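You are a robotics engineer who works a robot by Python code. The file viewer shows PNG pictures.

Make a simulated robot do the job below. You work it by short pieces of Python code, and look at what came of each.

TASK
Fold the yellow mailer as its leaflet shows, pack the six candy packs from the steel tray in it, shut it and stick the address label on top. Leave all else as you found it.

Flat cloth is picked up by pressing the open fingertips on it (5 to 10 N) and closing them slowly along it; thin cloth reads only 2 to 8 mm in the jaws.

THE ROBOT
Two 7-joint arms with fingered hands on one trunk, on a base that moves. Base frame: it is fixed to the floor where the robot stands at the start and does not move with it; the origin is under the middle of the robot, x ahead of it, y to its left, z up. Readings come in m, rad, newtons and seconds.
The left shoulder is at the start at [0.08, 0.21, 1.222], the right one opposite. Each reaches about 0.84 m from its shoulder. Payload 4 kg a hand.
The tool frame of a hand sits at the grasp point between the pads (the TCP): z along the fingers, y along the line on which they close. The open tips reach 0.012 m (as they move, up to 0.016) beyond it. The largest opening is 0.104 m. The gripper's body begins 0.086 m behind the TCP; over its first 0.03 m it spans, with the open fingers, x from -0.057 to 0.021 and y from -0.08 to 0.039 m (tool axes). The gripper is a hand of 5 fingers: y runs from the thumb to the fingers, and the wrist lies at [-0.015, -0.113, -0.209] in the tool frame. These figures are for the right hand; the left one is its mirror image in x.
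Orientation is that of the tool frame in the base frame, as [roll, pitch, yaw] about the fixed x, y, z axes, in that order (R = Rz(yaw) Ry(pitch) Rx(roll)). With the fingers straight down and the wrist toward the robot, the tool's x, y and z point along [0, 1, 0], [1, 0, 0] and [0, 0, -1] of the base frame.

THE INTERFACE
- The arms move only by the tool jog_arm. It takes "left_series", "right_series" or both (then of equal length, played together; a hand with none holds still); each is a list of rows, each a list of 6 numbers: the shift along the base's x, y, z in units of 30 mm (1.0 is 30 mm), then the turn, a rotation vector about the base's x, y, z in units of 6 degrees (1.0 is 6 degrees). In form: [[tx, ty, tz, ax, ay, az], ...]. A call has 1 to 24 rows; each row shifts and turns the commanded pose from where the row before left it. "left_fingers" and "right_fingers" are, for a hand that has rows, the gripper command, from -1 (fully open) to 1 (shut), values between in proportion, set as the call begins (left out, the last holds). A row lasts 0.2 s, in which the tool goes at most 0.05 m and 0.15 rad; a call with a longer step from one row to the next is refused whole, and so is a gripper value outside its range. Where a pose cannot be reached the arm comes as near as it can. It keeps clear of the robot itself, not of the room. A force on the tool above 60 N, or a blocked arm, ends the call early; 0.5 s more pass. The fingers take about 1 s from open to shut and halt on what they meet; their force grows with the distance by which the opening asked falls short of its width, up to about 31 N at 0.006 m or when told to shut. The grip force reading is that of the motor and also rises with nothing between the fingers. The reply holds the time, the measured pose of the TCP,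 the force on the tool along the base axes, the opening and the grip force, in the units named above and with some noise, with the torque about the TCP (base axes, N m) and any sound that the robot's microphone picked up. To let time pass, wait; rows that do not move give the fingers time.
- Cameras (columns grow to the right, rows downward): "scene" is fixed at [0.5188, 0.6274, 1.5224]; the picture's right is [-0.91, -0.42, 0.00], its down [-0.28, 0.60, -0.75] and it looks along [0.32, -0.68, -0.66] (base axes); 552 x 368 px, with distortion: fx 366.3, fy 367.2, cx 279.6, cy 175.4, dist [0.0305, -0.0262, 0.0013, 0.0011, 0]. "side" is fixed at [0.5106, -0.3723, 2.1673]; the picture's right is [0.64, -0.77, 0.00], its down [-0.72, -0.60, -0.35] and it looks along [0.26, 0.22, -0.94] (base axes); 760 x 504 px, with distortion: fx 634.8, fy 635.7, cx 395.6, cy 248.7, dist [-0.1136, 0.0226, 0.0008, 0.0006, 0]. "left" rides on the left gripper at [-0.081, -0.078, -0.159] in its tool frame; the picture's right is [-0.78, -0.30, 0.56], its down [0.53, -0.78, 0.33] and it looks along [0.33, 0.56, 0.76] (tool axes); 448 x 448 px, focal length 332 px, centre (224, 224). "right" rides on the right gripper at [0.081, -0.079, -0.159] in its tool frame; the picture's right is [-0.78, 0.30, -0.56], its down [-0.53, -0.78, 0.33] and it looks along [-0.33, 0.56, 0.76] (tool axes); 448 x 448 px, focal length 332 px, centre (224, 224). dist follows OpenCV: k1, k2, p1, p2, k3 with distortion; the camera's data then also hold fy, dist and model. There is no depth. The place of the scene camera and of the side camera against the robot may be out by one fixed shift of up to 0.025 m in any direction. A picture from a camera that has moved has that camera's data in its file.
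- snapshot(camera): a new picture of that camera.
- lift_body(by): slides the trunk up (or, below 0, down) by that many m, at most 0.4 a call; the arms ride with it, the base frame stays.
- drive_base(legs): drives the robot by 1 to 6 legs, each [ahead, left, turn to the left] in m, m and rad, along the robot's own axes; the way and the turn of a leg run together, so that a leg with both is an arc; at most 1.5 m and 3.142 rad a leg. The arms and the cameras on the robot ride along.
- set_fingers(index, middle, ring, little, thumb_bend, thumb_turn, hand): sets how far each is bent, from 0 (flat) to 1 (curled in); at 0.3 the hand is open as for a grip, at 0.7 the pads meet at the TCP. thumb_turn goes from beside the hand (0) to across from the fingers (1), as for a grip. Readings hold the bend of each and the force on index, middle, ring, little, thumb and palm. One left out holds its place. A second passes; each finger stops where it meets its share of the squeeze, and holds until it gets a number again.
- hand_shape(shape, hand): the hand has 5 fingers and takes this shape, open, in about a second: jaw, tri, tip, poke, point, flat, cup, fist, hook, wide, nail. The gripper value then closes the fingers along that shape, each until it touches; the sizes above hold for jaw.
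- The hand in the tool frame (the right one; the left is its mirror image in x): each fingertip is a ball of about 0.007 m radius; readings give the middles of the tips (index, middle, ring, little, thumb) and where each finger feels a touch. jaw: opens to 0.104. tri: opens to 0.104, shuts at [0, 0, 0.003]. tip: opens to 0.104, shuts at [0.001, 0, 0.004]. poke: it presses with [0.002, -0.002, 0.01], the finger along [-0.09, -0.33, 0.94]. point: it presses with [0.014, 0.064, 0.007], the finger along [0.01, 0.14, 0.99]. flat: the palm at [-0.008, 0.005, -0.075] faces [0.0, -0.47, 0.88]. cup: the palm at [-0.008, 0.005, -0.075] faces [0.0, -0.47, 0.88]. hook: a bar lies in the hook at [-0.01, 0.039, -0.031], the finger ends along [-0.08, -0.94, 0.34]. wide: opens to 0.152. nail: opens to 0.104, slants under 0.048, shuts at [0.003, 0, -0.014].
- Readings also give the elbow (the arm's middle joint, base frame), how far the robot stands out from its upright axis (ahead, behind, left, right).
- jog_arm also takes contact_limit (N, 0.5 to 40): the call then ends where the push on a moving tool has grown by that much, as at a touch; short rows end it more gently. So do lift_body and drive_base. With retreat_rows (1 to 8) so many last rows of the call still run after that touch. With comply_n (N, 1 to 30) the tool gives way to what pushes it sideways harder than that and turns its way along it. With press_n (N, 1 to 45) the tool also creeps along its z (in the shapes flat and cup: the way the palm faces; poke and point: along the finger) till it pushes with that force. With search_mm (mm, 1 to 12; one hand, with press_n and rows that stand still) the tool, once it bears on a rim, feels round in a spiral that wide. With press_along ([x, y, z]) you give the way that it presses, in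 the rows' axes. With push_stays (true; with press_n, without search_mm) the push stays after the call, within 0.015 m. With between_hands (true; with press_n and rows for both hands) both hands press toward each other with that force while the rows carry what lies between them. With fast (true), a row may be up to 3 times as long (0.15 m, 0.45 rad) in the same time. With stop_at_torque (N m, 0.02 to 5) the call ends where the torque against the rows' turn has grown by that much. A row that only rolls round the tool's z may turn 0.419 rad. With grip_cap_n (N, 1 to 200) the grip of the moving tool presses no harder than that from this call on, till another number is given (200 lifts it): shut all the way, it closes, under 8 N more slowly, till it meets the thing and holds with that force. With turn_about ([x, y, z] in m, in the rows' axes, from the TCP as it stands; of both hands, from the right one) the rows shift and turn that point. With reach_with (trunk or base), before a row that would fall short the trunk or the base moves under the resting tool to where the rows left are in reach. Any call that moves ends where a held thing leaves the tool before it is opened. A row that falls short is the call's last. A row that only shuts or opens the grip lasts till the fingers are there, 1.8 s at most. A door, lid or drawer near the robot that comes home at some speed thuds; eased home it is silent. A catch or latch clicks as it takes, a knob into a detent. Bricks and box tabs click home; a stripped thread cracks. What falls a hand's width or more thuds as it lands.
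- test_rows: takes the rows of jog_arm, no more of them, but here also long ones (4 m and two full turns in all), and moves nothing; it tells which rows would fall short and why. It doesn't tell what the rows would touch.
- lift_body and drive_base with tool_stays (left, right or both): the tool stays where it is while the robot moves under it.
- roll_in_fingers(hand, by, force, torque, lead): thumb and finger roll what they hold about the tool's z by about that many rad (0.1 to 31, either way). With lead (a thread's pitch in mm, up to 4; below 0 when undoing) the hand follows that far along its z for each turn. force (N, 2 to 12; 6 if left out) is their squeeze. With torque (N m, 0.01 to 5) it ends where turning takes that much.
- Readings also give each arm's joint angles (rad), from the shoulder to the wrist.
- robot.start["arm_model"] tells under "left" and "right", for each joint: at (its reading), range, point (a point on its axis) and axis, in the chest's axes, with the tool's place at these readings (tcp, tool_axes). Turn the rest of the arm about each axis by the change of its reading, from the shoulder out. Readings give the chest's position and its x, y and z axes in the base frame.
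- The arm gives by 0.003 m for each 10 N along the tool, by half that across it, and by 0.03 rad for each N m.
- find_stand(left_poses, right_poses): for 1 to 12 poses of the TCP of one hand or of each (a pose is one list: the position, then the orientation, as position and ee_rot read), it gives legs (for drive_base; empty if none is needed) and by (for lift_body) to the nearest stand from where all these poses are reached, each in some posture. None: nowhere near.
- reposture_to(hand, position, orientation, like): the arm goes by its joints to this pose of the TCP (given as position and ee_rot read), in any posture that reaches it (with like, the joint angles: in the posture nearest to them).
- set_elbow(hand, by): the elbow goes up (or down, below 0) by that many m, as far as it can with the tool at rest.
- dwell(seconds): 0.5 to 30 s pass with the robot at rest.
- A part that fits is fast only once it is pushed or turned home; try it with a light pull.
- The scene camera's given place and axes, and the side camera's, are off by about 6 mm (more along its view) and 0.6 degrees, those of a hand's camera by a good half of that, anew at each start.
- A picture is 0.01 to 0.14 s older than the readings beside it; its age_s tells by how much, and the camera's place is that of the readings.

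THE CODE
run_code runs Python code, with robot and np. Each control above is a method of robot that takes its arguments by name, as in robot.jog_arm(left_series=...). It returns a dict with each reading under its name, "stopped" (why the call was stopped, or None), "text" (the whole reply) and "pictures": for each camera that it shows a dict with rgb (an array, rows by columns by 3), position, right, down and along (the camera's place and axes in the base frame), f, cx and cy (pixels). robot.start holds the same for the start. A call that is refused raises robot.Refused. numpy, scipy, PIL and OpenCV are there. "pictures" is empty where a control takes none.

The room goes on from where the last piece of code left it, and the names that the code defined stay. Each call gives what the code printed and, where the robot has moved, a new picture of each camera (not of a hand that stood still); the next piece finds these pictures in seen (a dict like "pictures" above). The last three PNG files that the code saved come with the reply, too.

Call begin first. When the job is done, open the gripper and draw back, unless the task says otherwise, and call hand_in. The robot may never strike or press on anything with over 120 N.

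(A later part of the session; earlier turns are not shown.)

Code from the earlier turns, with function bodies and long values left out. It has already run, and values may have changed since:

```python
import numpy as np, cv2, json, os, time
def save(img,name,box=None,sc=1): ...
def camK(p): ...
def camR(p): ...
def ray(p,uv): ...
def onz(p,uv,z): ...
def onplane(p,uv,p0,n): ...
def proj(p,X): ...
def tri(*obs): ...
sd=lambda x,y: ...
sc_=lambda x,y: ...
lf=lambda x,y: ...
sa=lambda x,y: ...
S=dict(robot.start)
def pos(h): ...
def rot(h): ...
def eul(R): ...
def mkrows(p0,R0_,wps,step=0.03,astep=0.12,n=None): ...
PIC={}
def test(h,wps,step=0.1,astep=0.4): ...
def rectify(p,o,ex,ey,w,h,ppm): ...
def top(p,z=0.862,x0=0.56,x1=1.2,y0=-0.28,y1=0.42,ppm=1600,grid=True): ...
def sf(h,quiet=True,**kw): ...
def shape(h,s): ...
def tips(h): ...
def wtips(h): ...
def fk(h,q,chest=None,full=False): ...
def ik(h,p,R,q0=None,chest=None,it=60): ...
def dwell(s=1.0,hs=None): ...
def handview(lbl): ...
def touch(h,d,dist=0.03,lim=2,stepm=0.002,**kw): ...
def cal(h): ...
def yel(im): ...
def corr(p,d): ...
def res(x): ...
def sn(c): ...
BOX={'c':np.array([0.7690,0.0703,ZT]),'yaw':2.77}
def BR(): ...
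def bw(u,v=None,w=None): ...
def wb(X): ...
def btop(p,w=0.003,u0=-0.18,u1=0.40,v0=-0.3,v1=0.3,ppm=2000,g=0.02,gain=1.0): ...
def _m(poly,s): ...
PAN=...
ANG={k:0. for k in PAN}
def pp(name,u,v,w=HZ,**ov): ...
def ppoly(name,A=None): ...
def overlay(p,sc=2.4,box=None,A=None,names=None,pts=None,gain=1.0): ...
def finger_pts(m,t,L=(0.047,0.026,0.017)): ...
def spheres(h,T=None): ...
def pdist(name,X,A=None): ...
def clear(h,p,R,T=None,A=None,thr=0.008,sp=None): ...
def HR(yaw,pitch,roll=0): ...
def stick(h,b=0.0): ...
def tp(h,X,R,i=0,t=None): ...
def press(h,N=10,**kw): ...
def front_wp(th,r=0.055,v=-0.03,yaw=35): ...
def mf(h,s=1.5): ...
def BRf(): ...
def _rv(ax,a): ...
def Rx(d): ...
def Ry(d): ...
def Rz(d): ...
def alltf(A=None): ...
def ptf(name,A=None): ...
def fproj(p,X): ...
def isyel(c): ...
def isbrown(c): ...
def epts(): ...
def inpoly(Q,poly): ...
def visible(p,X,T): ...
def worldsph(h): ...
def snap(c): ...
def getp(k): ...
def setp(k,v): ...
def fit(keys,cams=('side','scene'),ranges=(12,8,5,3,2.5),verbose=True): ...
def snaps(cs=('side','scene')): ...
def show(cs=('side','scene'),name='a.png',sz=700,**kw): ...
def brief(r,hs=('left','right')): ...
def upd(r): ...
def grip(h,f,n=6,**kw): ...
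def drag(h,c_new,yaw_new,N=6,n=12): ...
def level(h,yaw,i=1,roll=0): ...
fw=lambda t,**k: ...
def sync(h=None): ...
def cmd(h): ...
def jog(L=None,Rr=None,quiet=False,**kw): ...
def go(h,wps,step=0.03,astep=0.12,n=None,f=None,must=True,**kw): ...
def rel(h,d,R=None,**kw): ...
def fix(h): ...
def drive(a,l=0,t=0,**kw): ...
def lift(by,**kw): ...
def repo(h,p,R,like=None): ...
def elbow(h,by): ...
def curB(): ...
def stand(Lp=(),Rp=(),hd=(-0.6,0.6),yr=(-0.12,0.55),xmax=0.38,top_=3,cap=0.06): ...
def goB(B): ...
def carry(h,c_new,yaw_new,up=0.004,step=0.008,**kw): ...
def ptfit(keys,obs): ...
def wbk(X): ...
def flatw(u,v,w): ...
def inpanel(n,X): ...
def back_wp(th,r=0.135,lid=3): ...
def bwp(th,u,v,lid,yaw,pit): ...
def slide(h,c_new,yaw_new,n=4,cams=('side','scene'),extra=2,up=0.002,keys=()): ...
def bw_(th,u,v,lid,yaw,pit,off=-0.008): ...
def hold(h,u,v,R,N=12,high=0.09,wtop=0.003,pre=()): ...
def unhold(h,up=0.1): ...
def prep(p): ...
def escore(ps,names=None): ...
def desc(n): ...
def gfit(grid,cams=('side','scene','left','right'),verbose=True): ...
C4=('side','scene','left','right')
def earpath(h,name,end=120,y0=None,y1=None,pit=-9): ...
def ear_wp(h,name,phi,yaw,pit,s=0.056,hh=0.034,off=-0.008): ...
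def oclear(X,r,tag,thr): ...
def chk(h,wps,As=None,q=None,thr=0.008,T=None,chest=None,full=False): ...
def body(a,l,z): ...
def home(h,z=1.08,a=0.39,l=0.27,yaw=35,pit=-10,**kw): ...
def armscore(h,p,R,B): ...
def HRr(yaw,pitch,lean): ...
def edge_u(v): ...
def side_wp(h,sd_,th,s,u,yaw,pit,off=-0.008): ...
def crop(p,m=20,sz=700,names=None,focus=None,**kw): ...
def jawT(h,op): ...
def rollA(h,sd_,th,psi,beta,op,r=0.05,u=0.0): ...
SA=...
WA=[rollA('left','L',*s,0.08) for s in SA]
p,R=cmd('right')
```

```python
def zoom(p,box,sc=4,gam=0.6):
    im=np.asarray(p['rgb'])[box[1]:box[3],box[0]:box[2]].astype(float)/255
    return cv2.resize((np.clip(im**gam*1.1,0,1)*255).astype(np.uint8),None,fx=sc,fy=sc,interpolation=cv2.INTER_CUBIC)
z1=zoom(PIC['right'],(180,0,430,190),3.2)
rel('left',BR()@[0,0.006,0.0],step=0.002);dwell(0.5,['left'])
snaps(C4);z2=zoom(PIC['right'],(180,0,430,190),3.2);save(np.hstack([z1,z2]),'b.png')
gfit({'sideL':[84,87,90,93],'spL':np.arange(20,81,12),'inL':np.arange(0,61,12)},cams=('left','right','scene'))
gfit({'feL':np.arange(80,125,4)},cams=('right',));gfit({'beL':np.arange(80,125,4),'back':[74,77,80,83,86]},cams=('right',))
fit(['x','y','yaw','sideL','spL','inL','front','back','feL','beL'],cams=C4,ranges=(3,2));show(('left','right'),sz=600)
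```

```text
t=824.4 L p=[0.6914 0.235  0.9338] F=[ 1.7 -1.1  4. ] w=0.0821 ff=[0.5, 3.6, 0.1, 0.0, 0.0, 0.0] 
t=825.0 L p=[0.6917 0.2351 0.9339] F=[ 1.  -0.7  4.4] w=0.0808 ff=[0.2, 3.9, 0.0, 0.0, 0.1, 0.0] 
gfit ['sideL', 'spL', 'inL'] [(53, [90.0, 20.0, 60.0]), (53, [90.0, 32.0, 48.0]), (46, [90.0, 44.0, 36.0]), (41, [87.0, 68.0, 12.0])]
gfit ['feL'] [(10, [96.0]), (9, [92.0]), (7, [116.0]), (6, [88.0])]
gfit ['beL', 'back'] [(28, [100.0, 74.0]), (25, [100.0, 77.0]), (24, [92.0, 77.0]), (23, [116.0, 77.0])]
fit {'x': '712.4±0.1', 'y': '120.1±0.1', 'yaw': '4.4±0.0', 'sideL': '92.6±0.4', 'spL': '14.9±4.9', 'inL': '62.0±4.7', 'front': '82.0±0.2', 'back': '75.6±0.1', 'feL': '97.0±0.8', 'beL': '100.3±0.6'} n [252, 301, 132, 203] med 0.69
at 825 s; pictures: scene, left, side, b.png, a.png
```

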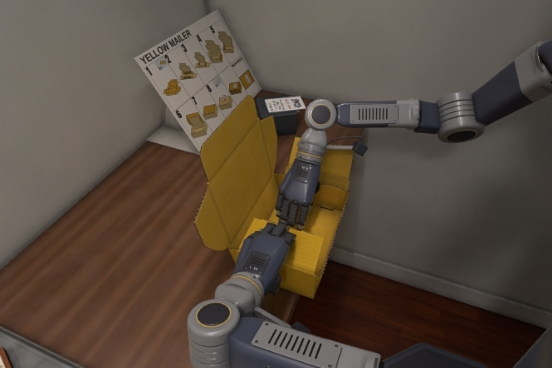

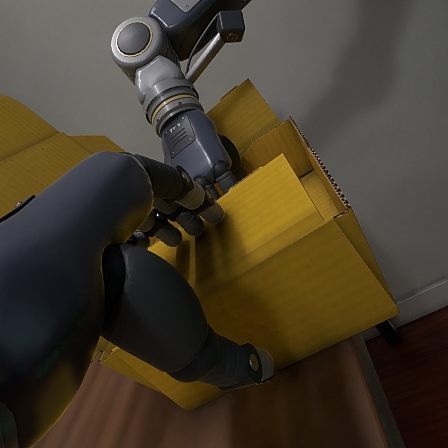

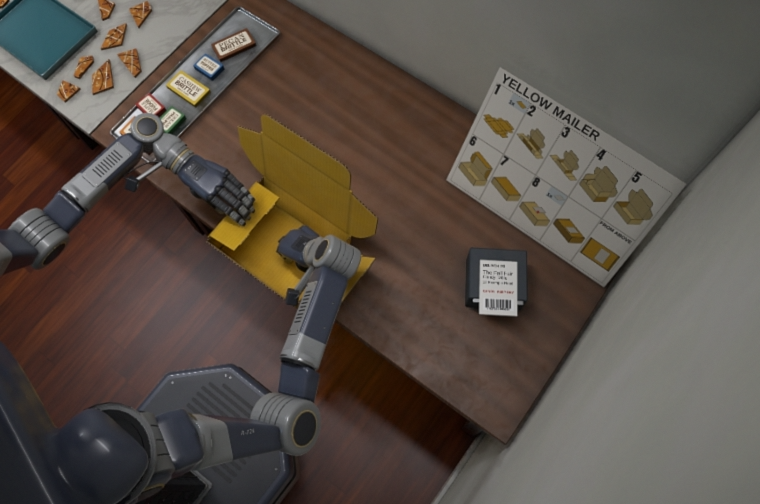

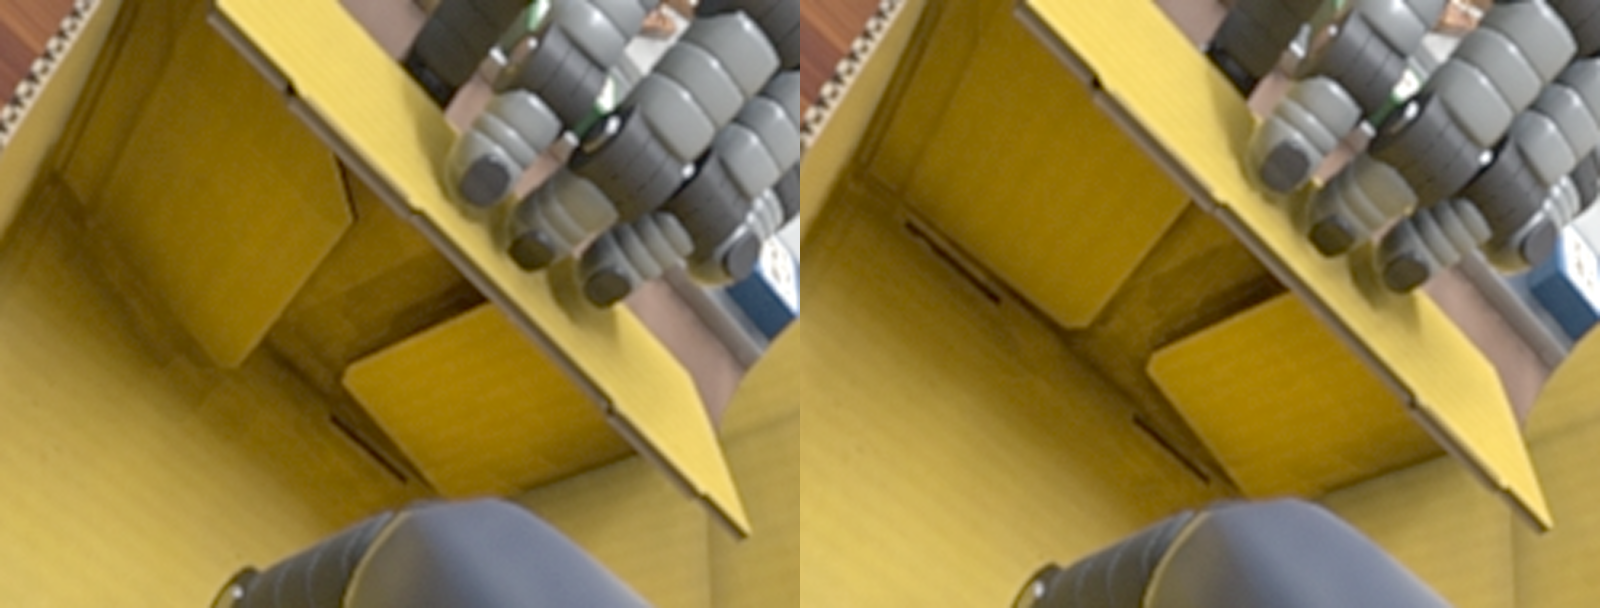

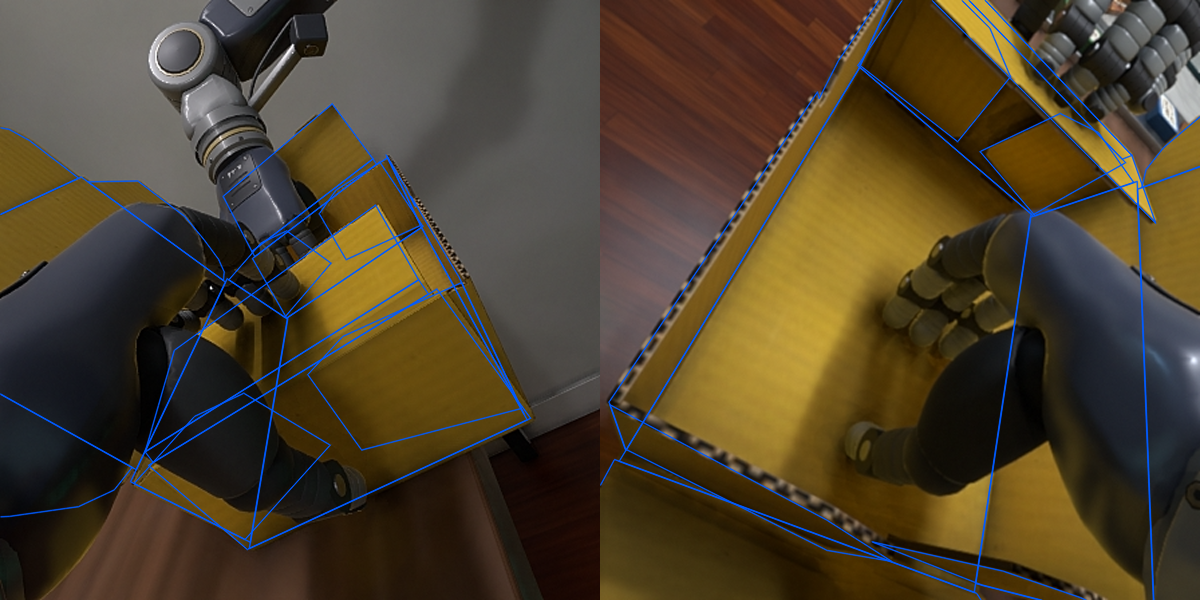

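```python
def rollB(h,sd_,psi,st,wt,r=0.048,Hs=0.118,u=0.0):
    sg=1 if sd_=='L' else -1;a=np.radians(psi)
    Pf=np.array([Hs,0.0755])+r*np.array([-np.sin(a),np.cos(a)])+0.0085*np.array([np.cos(a),np.sin(a)]);Pt=np.array([st,wt])
    d=Pf-Pt;op=np.linalg.norm(d)-0.015;beta=-np.degrees(np.arctan2(d[1],-d[0]))
    w=tp(h,bw(u,sg*Pf[0],Pf[1]),HR(-90*sg,beta),t=jawT(h,op)[1]);return w,op,beta
def f_op(op): return float(np.clip(1-op/0.052,-1,1))
def rstep(h,sd_,psi,st,wt,**kw):
    w,op,beta=rollB(h,sd_,psi,st,wt,**kw)
    r=go(h,w,step=0.002,astep=0.03,f=f_op(op),quiet=True,grip_cap_n=14);dwell(0.5)
    T=wb(wtips(h));print(psi,'op %.3f/%.3f b %.0f'%(op,S[h+'_gripper_width'],beta),'F',np.round(BR().T@S[h+'_mean force'],1),S[h+'_finger forces'],'mid',np.round(T[1,1:],4),'thumb',np.round(T[4,1:],4))
    for l in (r['text']+'\n'+S['text']).split('\n'):
        if any(k in l.lower() for k in('click','sound','heard','thud','crack')): print('  >>',l)
for psi,st,wt in [(90,0.146,0.043),(100,0.139,0.042),(110,0.135,0.041),(120,0.134,0.04)]:
    rstep('left','L',psi,st,wt)
snaps(C4);save(np.hstack([zoom(PIC['right'],(170,0,448,230),2.8),zoom(PIC['left'],(150,130,428,360),2.8,0.8)]),'b.png')
```

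```text
90 op 0.071/0.074 b -28 F [-1.7  2.9  8.9] [0.4, 8.6, 0.0, 0.0, 0.0, 0.0] mid [0.0682 0.0904] thumb [0.1441 0.0479]
100 op 0.062/0.065 b -26 F [-2.7  5.5 18.2] [3.5, 14.4, 0.1, 0.0, 0.0, 0.0] mid [0.0684 0.0866] thumb [0.1394 0.0512]
110 op 0.055/0.059 b -22 F [-1.7  5.4 28.4] [9.0, 19.6, 0.1, 0.1, 0.0, 0.0] mid [0.0679 0.0865] thumb [0.1347 0.0569]
120 op 0.050/0.050 b -17 F [-2.6  5.1 37.6] [18.5, 15.5, 3.0, 0.0, 0.4, 0.0] mid [0.0674 0.0873] thumb [0.1273 0.0642]
at 832 s; pictures: scene, left, side, b.png
```

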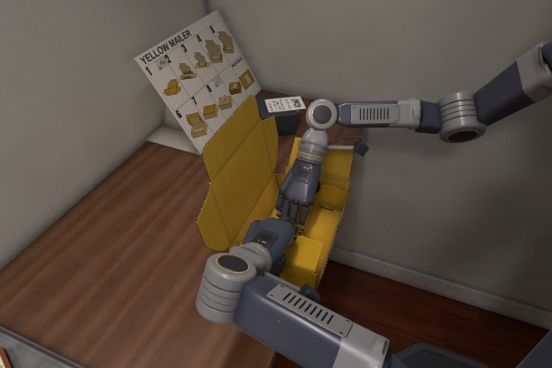

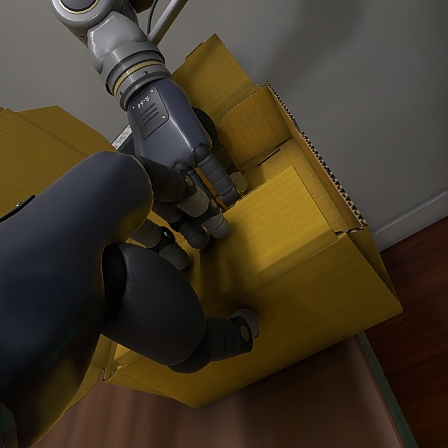

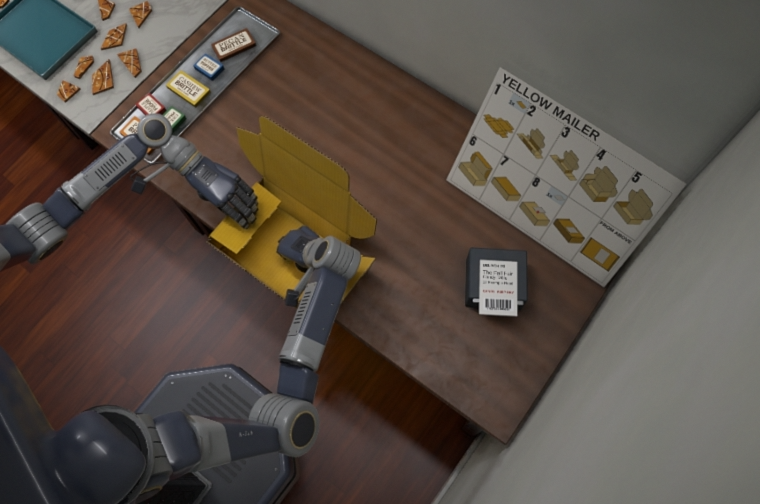

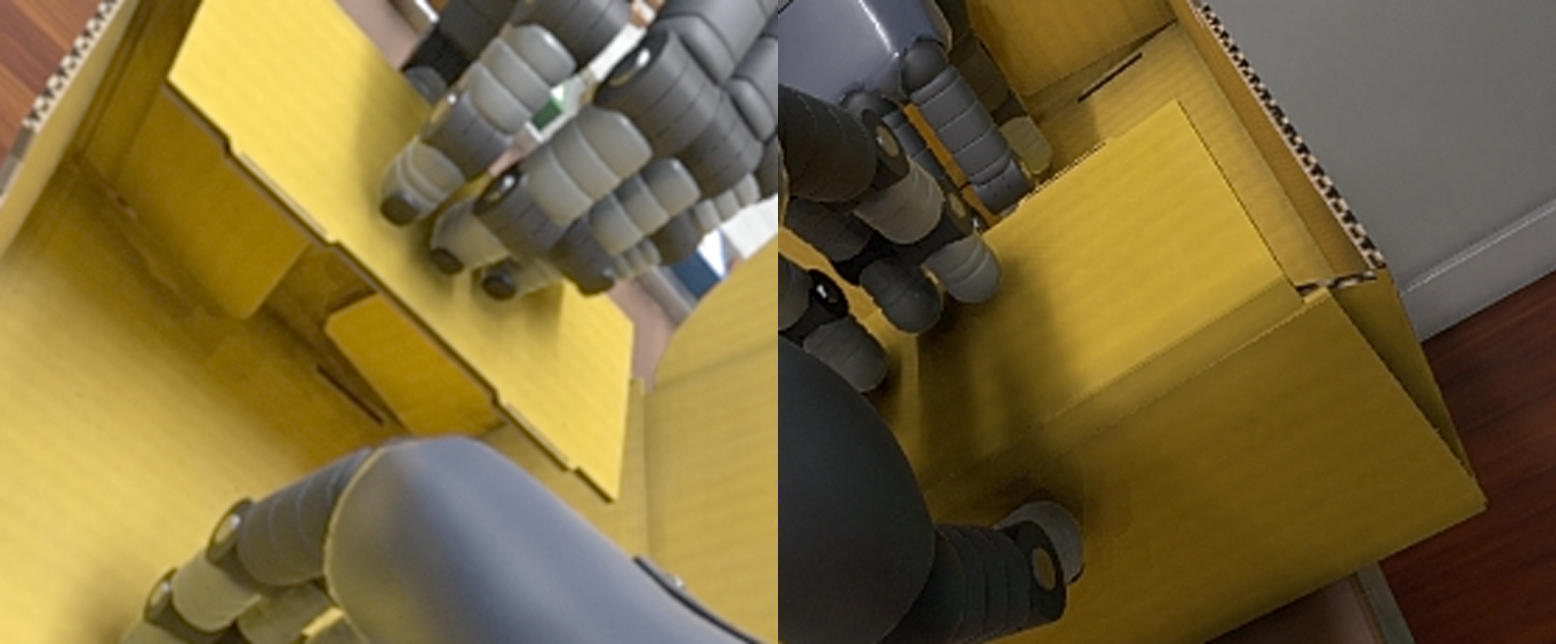

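```python
JAM=dict(PIC)
w,op,_=rollB('left','L',90,0.146,0.043);go('left',w,step=0.004,quiet=True)
go('left',[WA[9][0],WA[8][0],WA[7][0]],step=0.004,f=-0.55);dwell(0.5,['left','right'])
ANG.update(sideL=91,spL=40,inL=47,feL=100,beL=100,back=78)
PIC.update(JAM);gfit({'back':[72,75,78,81,84,87],'lid':[-3,0,3,6]},cams=('side','scene'));gfit({'feL':np.arange(84,125,4)},cams=('right',));gfit({'beL':np.arange(84,125,4)},cams=('right',))
fit(['x','y','yaw','sideL','spL','inL','front','back','lid','feL','beL'],cams=C4,ranges=(3,2));show(('left','right'),sz=750)
for n,u in (('beL',1),('feL',-1)): print(n,[np.round(wb(pp(n,u*a,b)),4) for a,b in ((.1495,.119),(.146,.17),(.134,.194),(.082,.194))])
print('spine',wb(pp('spL',0,.196)),wb(pp('spL',0,.2025)),wb(pp('inL',0,.2725)))
```

```text
t=835.6 L p=[0.6903 0.2446 0.9566] F=[ 0.  -0.2  0.3] w=0.0834 ff=[0.0, 0.1, 0.0, 0.0, 0.1, 0.2] 
t=836.1 L p=[0.6903 0.2445 0.9567] F=[-0.1  0.2 -0.2] w=0.0832 ff=[0.0, 0.2, 0.1, 0.0, 0.0, 0.1] | R p=[0.7141 0.0639 0.8755] F=[-0.7  0.4 19.4] w=0.0465 ff=[7.4, 0.0, 0.0, 0.0, 13.0, 0.0] 
gfit ['back', 'lid'] [(108, [75.0, 6.0]), (108, [81.0, -3.0]), (103, [78.0, 0.0]), (59, [78.0, 3.0])]
gfit ['feL'] [(8, [112.0]), (7, [116.0]), (7, [108.0]), (6, [104.0])]
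gfit ['beL'] [(4, [104.0]), (3, [100.0]), (1, [96.0]), (0, [84.0])]
fit {'x': '713.0±0.1', 'y': '119.9±0.1', 'yaw': '4.4±0.0', 'sideL': '92.3±0.3', 'spL': '37.7±4.6', 'inL': '51.9±4.7', 'front': '82.0±0.2', 'back': '77.2±0.2', 'lid': '2.4±0.3', 'feL': '114.6±1.1', 'beL': '102.2±0.7'} n [271, 270, 184, 182] med 0.69
beL [array([0.0942, 0.119 , 0.0707]), array([0.0448, 0.1082, 0.0783]), array([0.0193, 0.1031, 0.0718]), array([0.0078, 0.1031, 0.0211])]
feL [array([-0.0884,  0.119 ,  0.0718]), array([-0.0421,  0.0977,  0.0748]), array([-0.0188,  0.0877,  0.066 ]), array([-0.0115,  0.0877,  0.0145])]
spine [-0.      0.1195  0.0749] [-0.      0.1153  0.0799] [-0.      0.0454  0.0776]
at 836 s; pictures: scene, left, side, a.png
```

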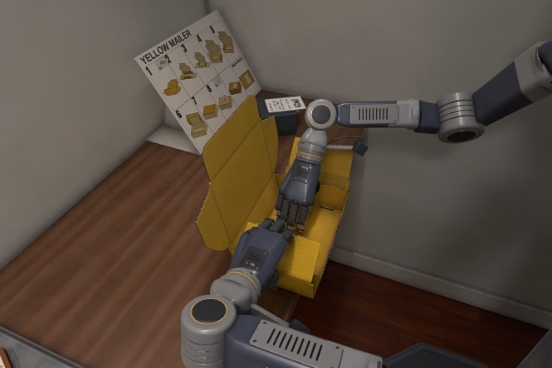

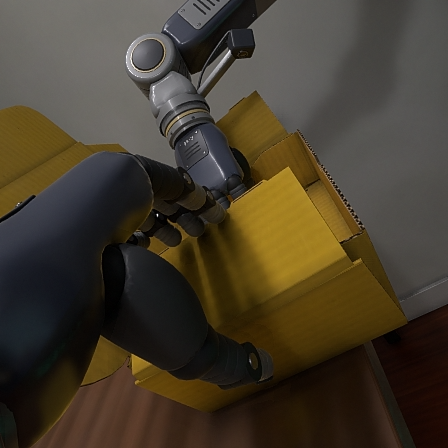

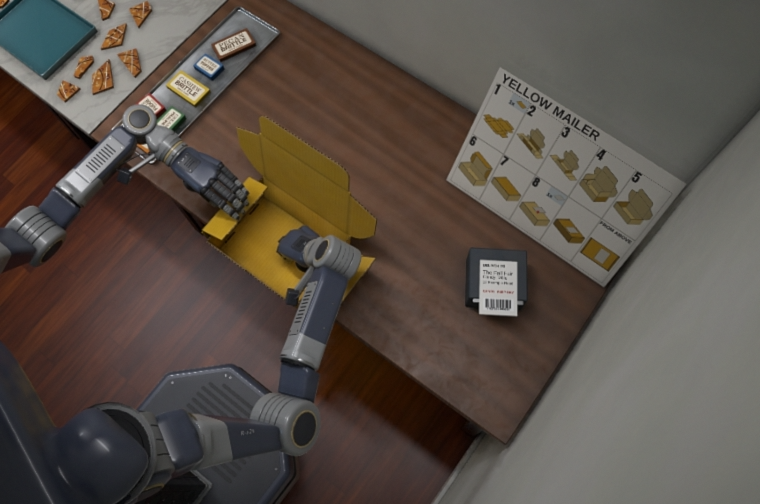

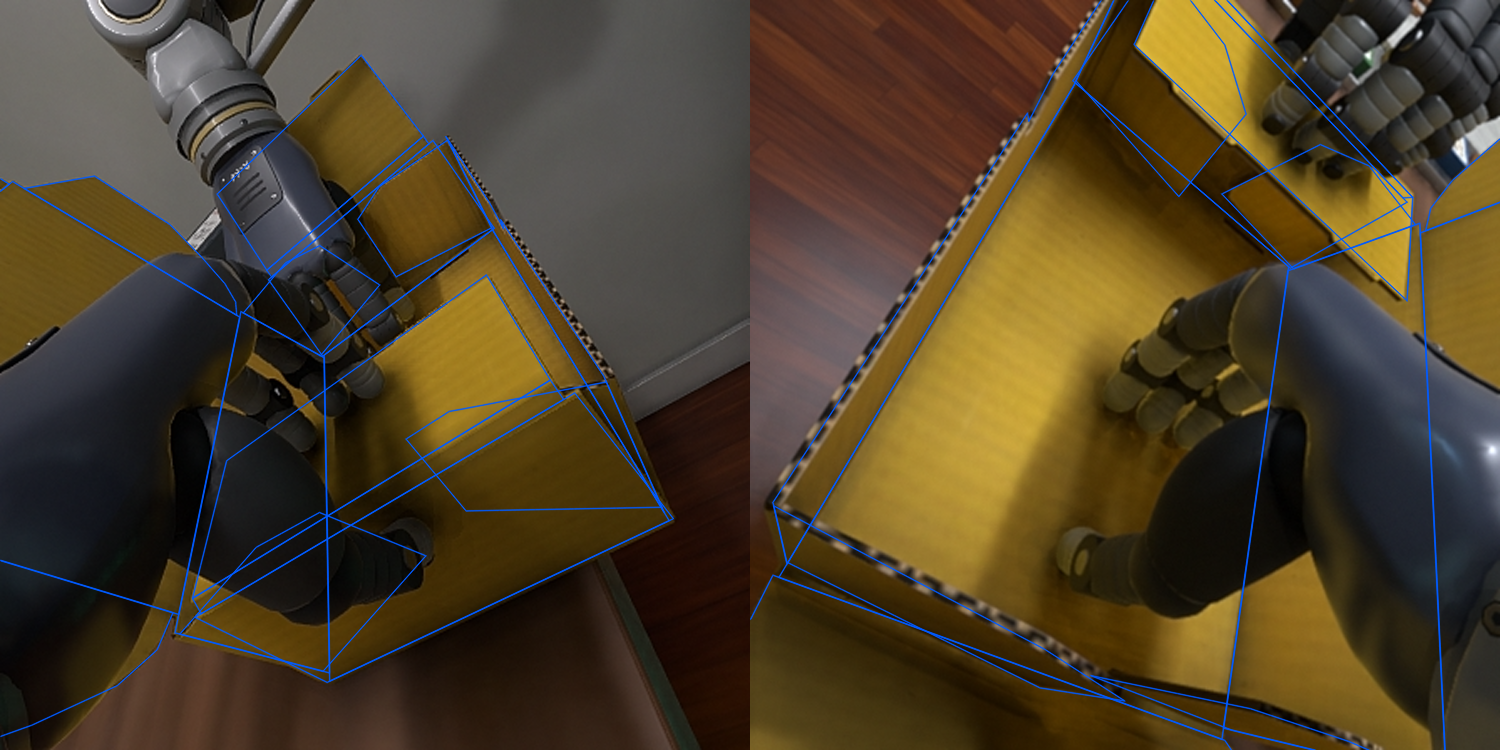

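```python
RK=['sideL','spL','inL','front','back','lid','feL','beL']
def lookL(zs=True):
    snaps(C4);gfit({'sideL':np.arange(76,94,3),'spL':[ANG['spL']],'inL':ANG['inL']+np.arange(-18,19,6)},cams=('left','right','scene'),verbose=False)
    gfit({'feL':np.arange(76,120,4)},cams=('right',),verbose=False);gfit({'beL':np.arange(76,120,4)},cams=('right',),verbose=False)
    fit(['x','y','yaw','sideL','inL','front','back','lid','feL','beL'],cams=C4,ranges=(3,2))
ANG.update(spL=35,inL=38)
w=tp('left',bw(0,0.080,0.102),HR(-90,-33),t=jawT('left',0.08)[1])
go('left',w,step=0.003);dwell(0.8,['left']);print(wb(wtips('left'))[[1,4]])
lookL();show(('left','right'),sz=700)
```

```text
t=837.8 L p=[0.6922 0.2395 0.9415] F=[ 1.2 -0.7 -0.1] w=0.0826 ff=[0.0, 0.4, 0.1, 0.0, 0.1, 0.1] 
t=838.6 L p=[0.6928 0.2405 0.9407] F=[ 0.2 -0.1  0.7] w=0.0825 ff=[0.0, 0.4, 0.0, 0.0, 0.1, 0.1] 
[[ 0.0012  0.0803  0.1025]
 [-0.0106  0.1607  0.0522]]
fit {'x': '712.5±0.1', 'y': '119.9±0.1', 'yaw': '4.4±0.0', 'sideL': '78.5±0.2', 'inL': '52.0±0.4', 'front': '82.3±0.2', 'back': '76.8±0.2', 'lid': '2.8±0.3', 'feL': '89.5±0.7', 'beL': '85.6±0.9'} n [278, 302, 135, 222] med 0.65
at 839 s; pictures: scene, right, left, side, a.png
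```

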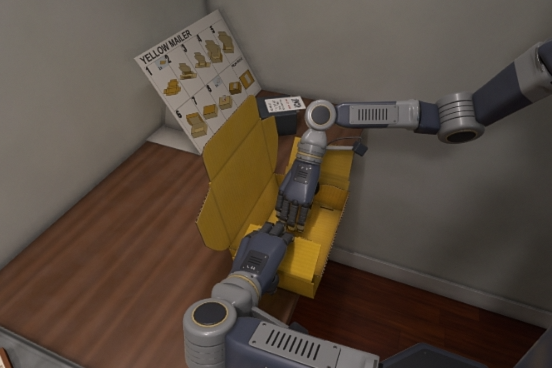

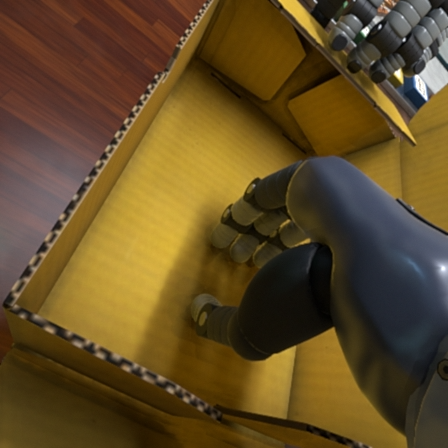

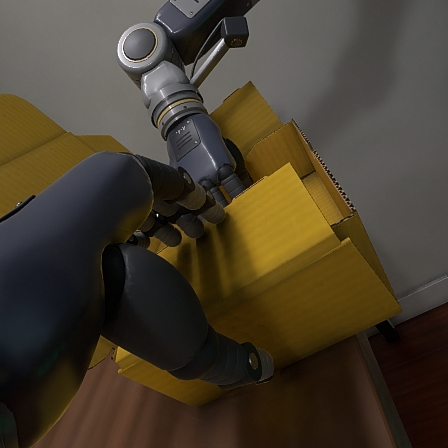

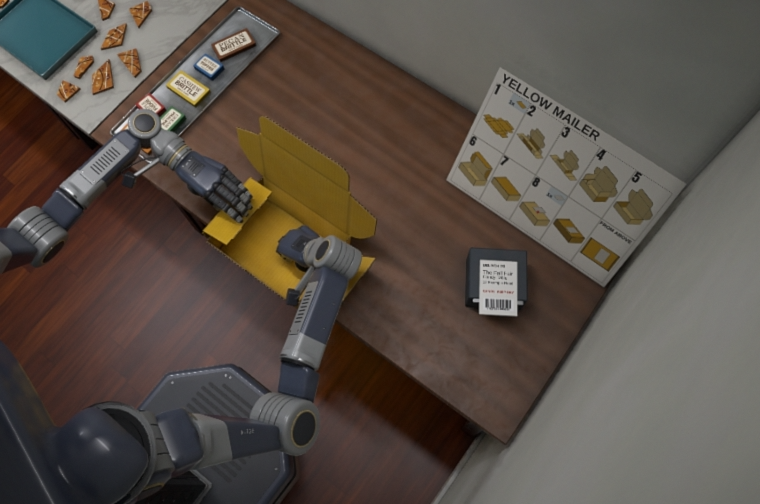

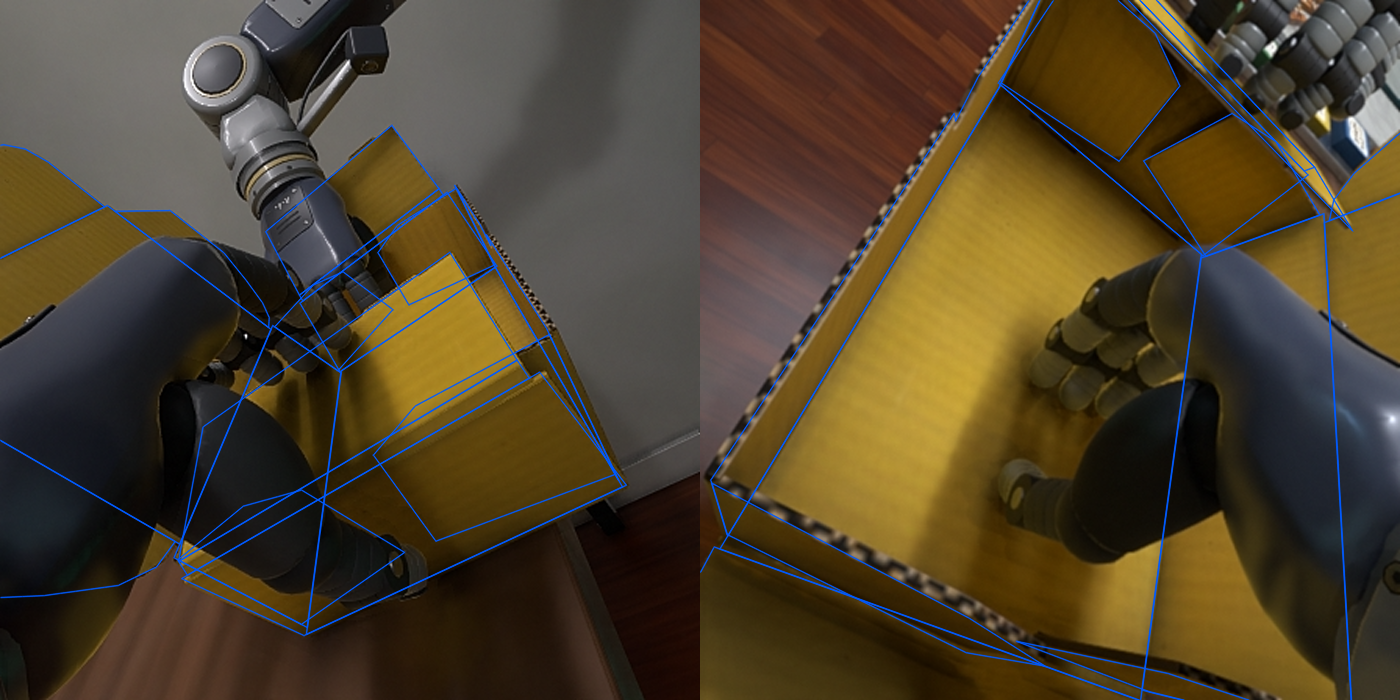

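```python
import inspect
print(ANG, BOX)
print(PAN)
snaps(C4)
show(C4,'now.png')
```

```text
{'base': 0.0, 'front': np.float64(82.313368834199), 'back': np.float64(76.77291647371035), 'lid': np.float64(2.8256821851022975), 'tuck': np.float64(1.7934911795666646), 'feL': np.float64(89.5397131932244), 'beL': np.float64(85.64358828012615), 'sideL': np.float64(78.52429892386472), 'spL': 35.0, 'inL': np.float64(51.95638702852441), 'wingL': np.float64(0.35011894936611804), 'feR': np.float64(83.85197675298011), 'beR': np.float64(88.98555397744607), 'sideR': np.float64(57.64272736042367), 'spR': 0.0, 'inR': 0, 'wingR': 0.0} {'c': array([0.7125, 0.1199, 0.86  ]), 'yaw': np.float64(4.436887231379416), 'tilt': [0, 0]}
{'base': (None, None, None, [(-0.0785, -0.1225), (0.0785, -0.1225), (0.0785, 0.1225), (-0.0785, 0.1225)]), 'front': ('base', (-0.0785, 0), (-1, 0), [(-0.0785, -0.119), (-0.152, -0.119), (-0.152, -0.01), (-0.142, 0), (-0.152, 0.01), (-0.152, 0.119), (-0.0785, 0.119)]), 'back': ('base', (0.0785, 0), (1, 0), [(0.0785, -0.119), (0.1515, -0.119), (0.1515, 0.119), (0.0785, 0.119)]), 'lid': ('back', (0.1515, 0), (1, 0), [(0.1515, -0.1115), (0.3055, -0.1115), (0.3055, 0.1115), (0.1515, 0.1115)]), 'tuck': ('lid', (0.3055, 0), (1, 0), [(0.3055, -0.107), (0.352, -0.107), (0.366, -0.101), (0.3725, -0.087), (0.3725, 0.087), (0.366, 0.101), (0.352, 0.107), (0.3055, 0.107)]), 'feL': ('front', (0, 0.119), (0, 1), [(-0.082, 0.119), (-0.082, 0.194), (-0.134, 0.194), (-0.146, 0.17), (-0.1495, 0.119)]), 'beL': ('back', (0, 0.119), (0, 1), [(0.082, 0.119), (0.082, 0.194), (0.134, 0.194), (0.146, 0.17), (0.1495, 0.119)]), 'sideL': ('base', (0, 0.1225), (0, 1), [(-0.08, 0.1225), (-0.08, 0.196), (0.08, 0.196), (0.08, 0.1225)]), 'spL': ('sideL', (0, 0.196), (0, 1), [(-0.0765, 0.196), (-0.0765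, 0.2025), (0.0765, 0.2025), (0.0765, 0.196)]), 'inL': ('spL', (0, 0.2025), (0, 1), [(-0.0765, 0.2025), (-0.0735, 0.2725), (0.0735, 0.2725), (0.0765, 0.2025)]), 'wingL': ('lid', (0, 0.1115), (0, 1), [(0.154, 0.1115), (0.157, 0.127), (0.168, 0.142), (0.19, 0.158), (0.22, 0.1755), (0.277, 0.1755), (0.299, 0.1115)]), 'feR': ('front', (0, -0.119), (0, -1), [(-0.082, -0.119), (-0.082, -0.194), (-0.134, -0.194), (-0.146, -0.17), (-0.1495, -0.119)]), 'beR': ('back', (0, -0.119), (0, -1), [(0.082, -0.119), (0.082, -0.194), (0.134, -0.194), (0.146, -0.17), (0.1495, -0.119)]), 'sideR': ('base', (0, -0.1225), (0, -1), [(-0.08, -0.1225), (-0.08, -0.196), (0.08, -0.196), (0.08, -0.1225)]), 'spR': ('sideR', (0, -0.196), (0, -1), [(-0.0765, -0.196), (-0.0765, -0.2025), (0.0765, -0.2025), (0.0765, -0.196)]), 'inR': ('spR', (0, -0.2025), (0, -1), [(-0.0765, -0.2025), (-0.0735, -0.2725), (0.0735, -0.2725), (0.0765, -0.2025)]), 'wingR': ('lid', (0, -0.1115), (0, -1), [(0.154, -0.1115), (0.157, -0.127), (0.168, -0.142), (0.19, -0.158), (0.22, -0.1755), (0.277, -0.1755), (0.299, -0.1115)])}
at 839 s; pictures: none, as the robot has not moved
```

```python
show(C4,'a.png',sz=500)
```

```text
at 839 s; pictures: a.png
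```

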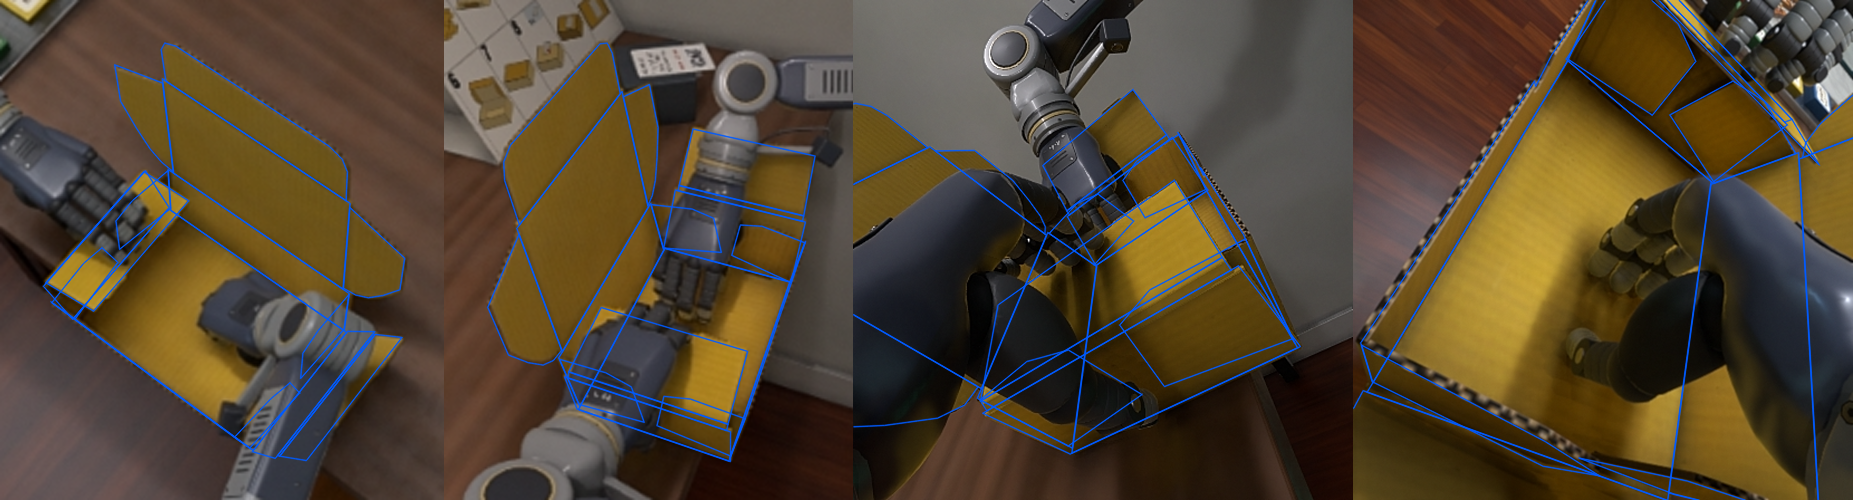

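```python
save(np.hstack([zoom(PIC['left'],(0,0,448,448),2,0.7),zoom(PIC['right'],(0,0,448,448),2,0.7)]),'b.png')
save(zoom(PIC['scene'],(0,0,552,368),3,0.8),'c.png')
```

```text
at 839 s; pictures: b.png, c.png
```

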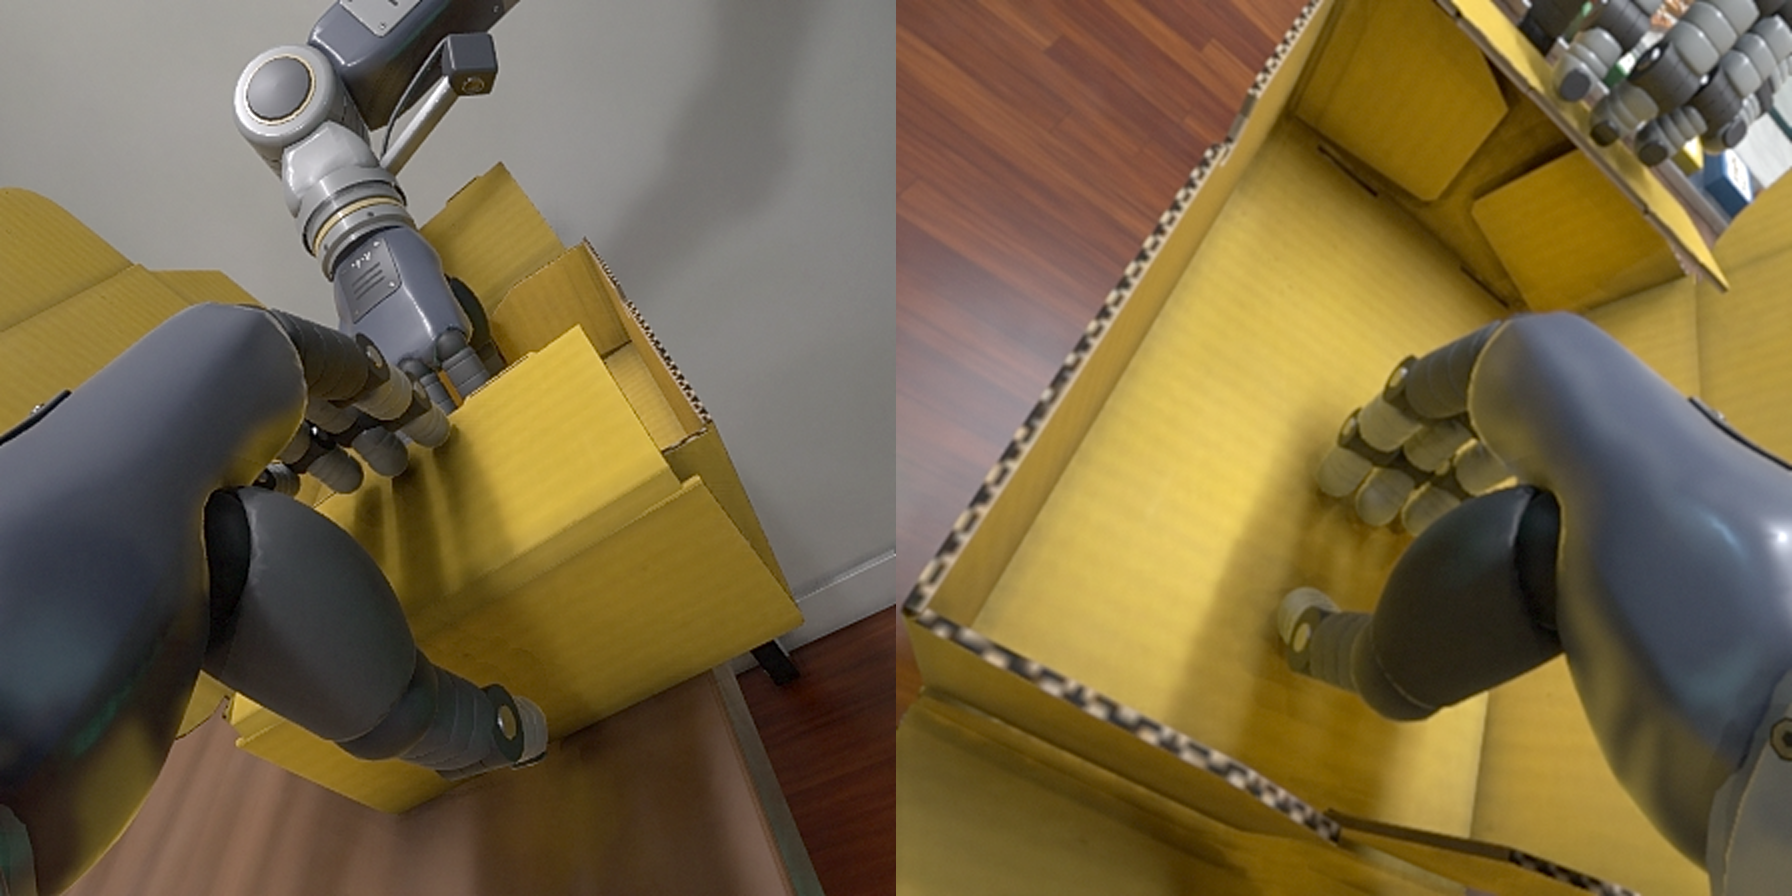

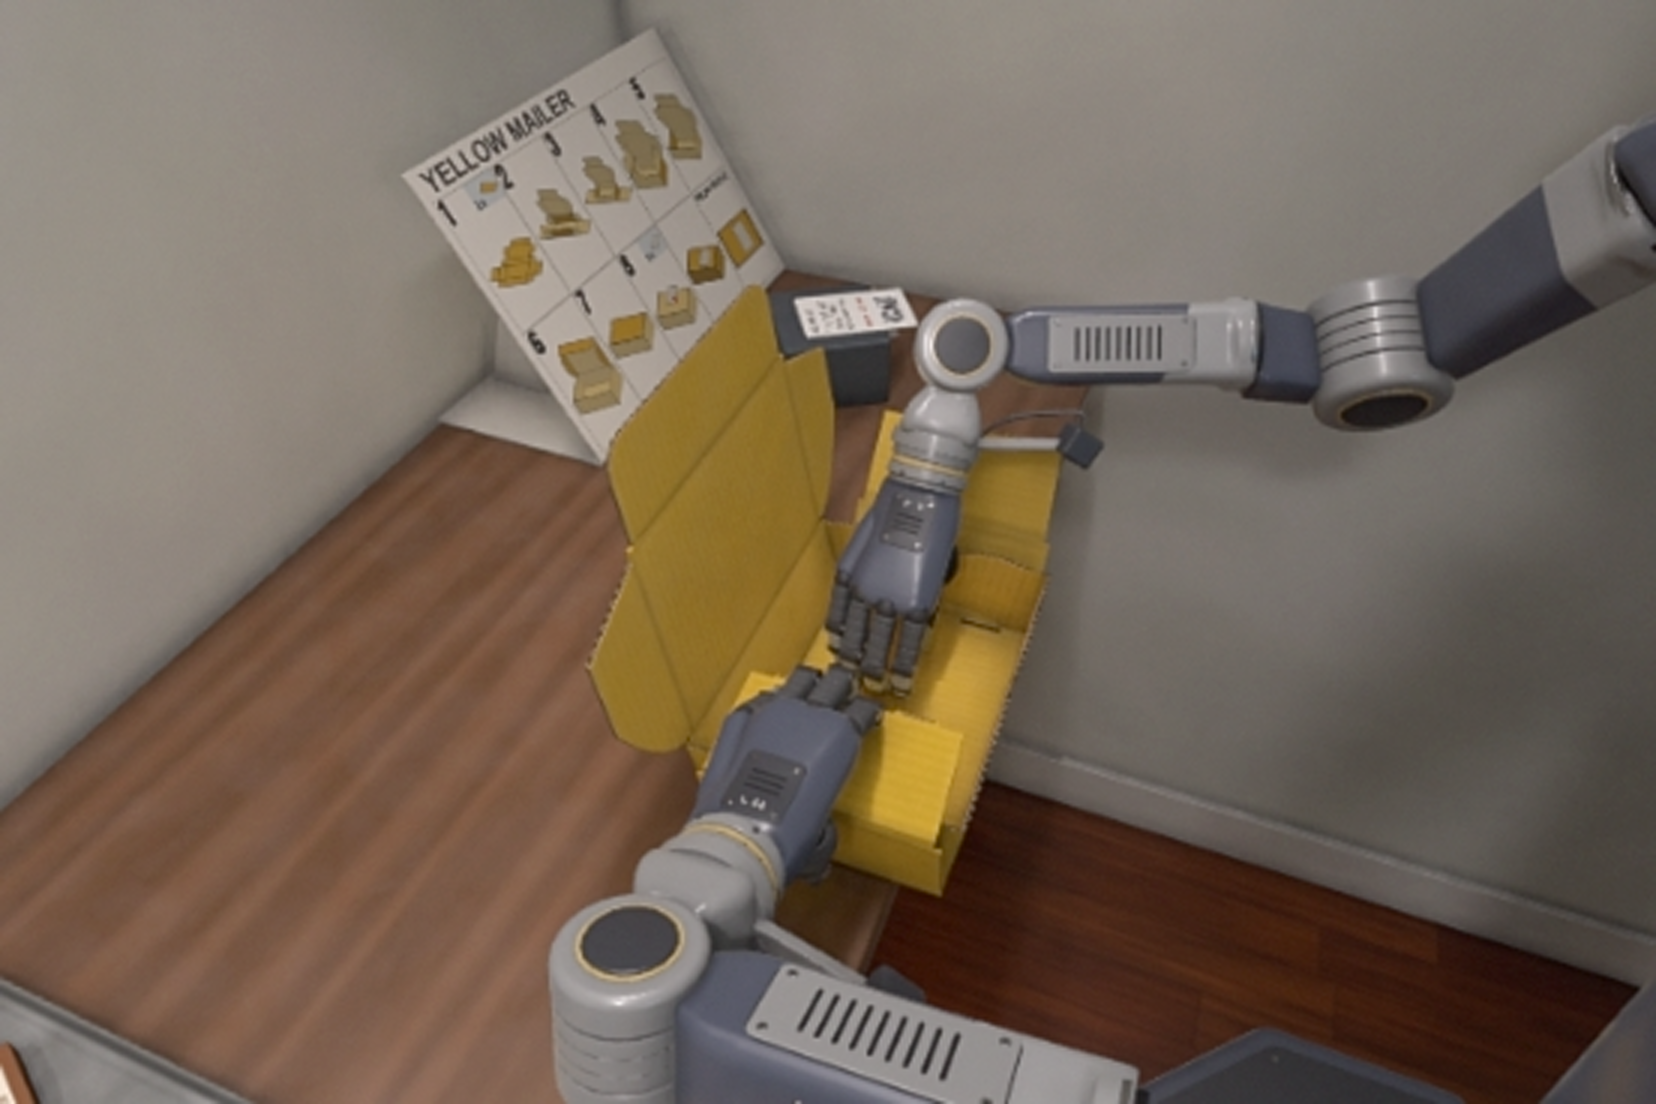

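```python
print(np.round(wb(pos('left')),4),np.round(wb(wtips('left')),4))
print(np.round(wb(pos('right')),4),np.round(wb(wtips('right')),4))
op=0.104
W=[];As=[]
for th,psi,b in [(78,84,-35),(70,82,-40),(62,80,-45),(57,74,-48),(57,55,-48)]:
    w,A=rollA('left','L',th,psi,b,op);A['spL']=A['inL']=43;W.append(w);As.append(A)
    print(np.round(wb(w[0]+jawT('left',op)@w[1].T)[[1,4]],3).tolist())
chk('left',W,As,T=jawT('left',op))
W2=[(bw(-0.02,0.16,0.16),HR(-80,-40)),(bw(-0.11,0.13,0.15),HR(-55,-25)),(bw(-0.14,0.07,0.12),HR(-45,-15))]
A0={'sideL':57,'spL':43,'inL':43}
chk('left',W2,[A0]*3,T=jawT('left',op),thr=0.02)
W3=[(bw(u,0.07,0.055),HR(-45,-15)) for u in (-0.14,-0.13,-0.12,-0.11,-0.105)]
chk('left',W3,[{**A0,'front':90}]*5,T=jawT('left',0.0),thr=0.03)
```

```text
[-0.0103  0.1218  0.0807] [[-0.0161  0.0808  0.1028]
 [ 0.0017  0.0802  0.1025]
 [ 0.0178  0.0822  0.1063]
 [ 0.0321  0.089   0.1201]
 [-0.01    0.1607  0.0522]]
[-0.0026 -0.0553  0.0144] [[-0.0077 -0.0259  0.0119]
 [ 0.0101 -0.0284  0.0114]
 [ 0.0258 -0.0254  0.0148]
 [ 0.042  -0.0253  0.0276]
 [-0.0053 -0.0756  0.0121]]
[[0.0, 0.09, 0.103], [-0.011, 0.188, 0.035]]
[[-0.0, 0.105, 0.108], [-0.011, 0.197, 0.032]]
[[0.0, 0.121, 0.11], [-0.011, 0.206, 0.027]]
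[[-0.0, 0.136, 0.113], [-0.011, 0.216, 0.025]]
[[0.0, 0.152, 0.119], [-0.011, 0.233, 0.031]]
0 [0.691 0.259 0.932]  q4 0.9 q6 -1.6 {'inL': 'index3:2'}
1 [0.69  0.272 0.932]  q4 0.8 q6 -1.6 {'inL': 'index3:4'}
2 [0.689 0.285 0.931]  q4 0.6 q6 -1.7 {'inL': 'index3:5'}
3 [0.688 0.297 0.931]  q4 0.5 q6 -1.8 {}
4 [0.686 0.314 0.938]  q4 0.5 q6 -1.8 {}
0 [0.68  0.278 1.02 ]  q4 1.3 q6 -1.6 {}
1 [0.593 0.241 1.01 ]  q4 2.0 q6 -1.5 {}
2 [0.568 0.179 0.98 ]  q4 2.2 q6 -1.3 {}
0 [0.568 0.179 0.915]  q4 2.0 q6 -1.1 {'front': 'little2:11', 'feL': 'little3:26', 'inL': 'little1:17'}
1 [0.577 0.18  0.915]  q4 2.0 q6 -1.1 {'front': 'little2:2', 'feL': 'little3:20', 'inL': 'little1:9'}
2 [0.587 0.18  0.915]  q4 1.9 q6 -1.1 {'front': 'little3:-5', 'feL': 'little3:14', 'inL': 'little1:5'}
3 [0.597 0.181 0.915]  q4 1.9 q6 -1.1 {'front': 'ring2:-8', 'feL': 'little3:13', 'inL': 'little1:4'}
4 [0.602 0.182 0.915]  q4 1.9 q6 -1.1 {'front': 'ring3:-8', 'feL': 'little3:13', 'inL': 'little1:4'}
at 839 s; pictures: none, as the robot has not moved
```

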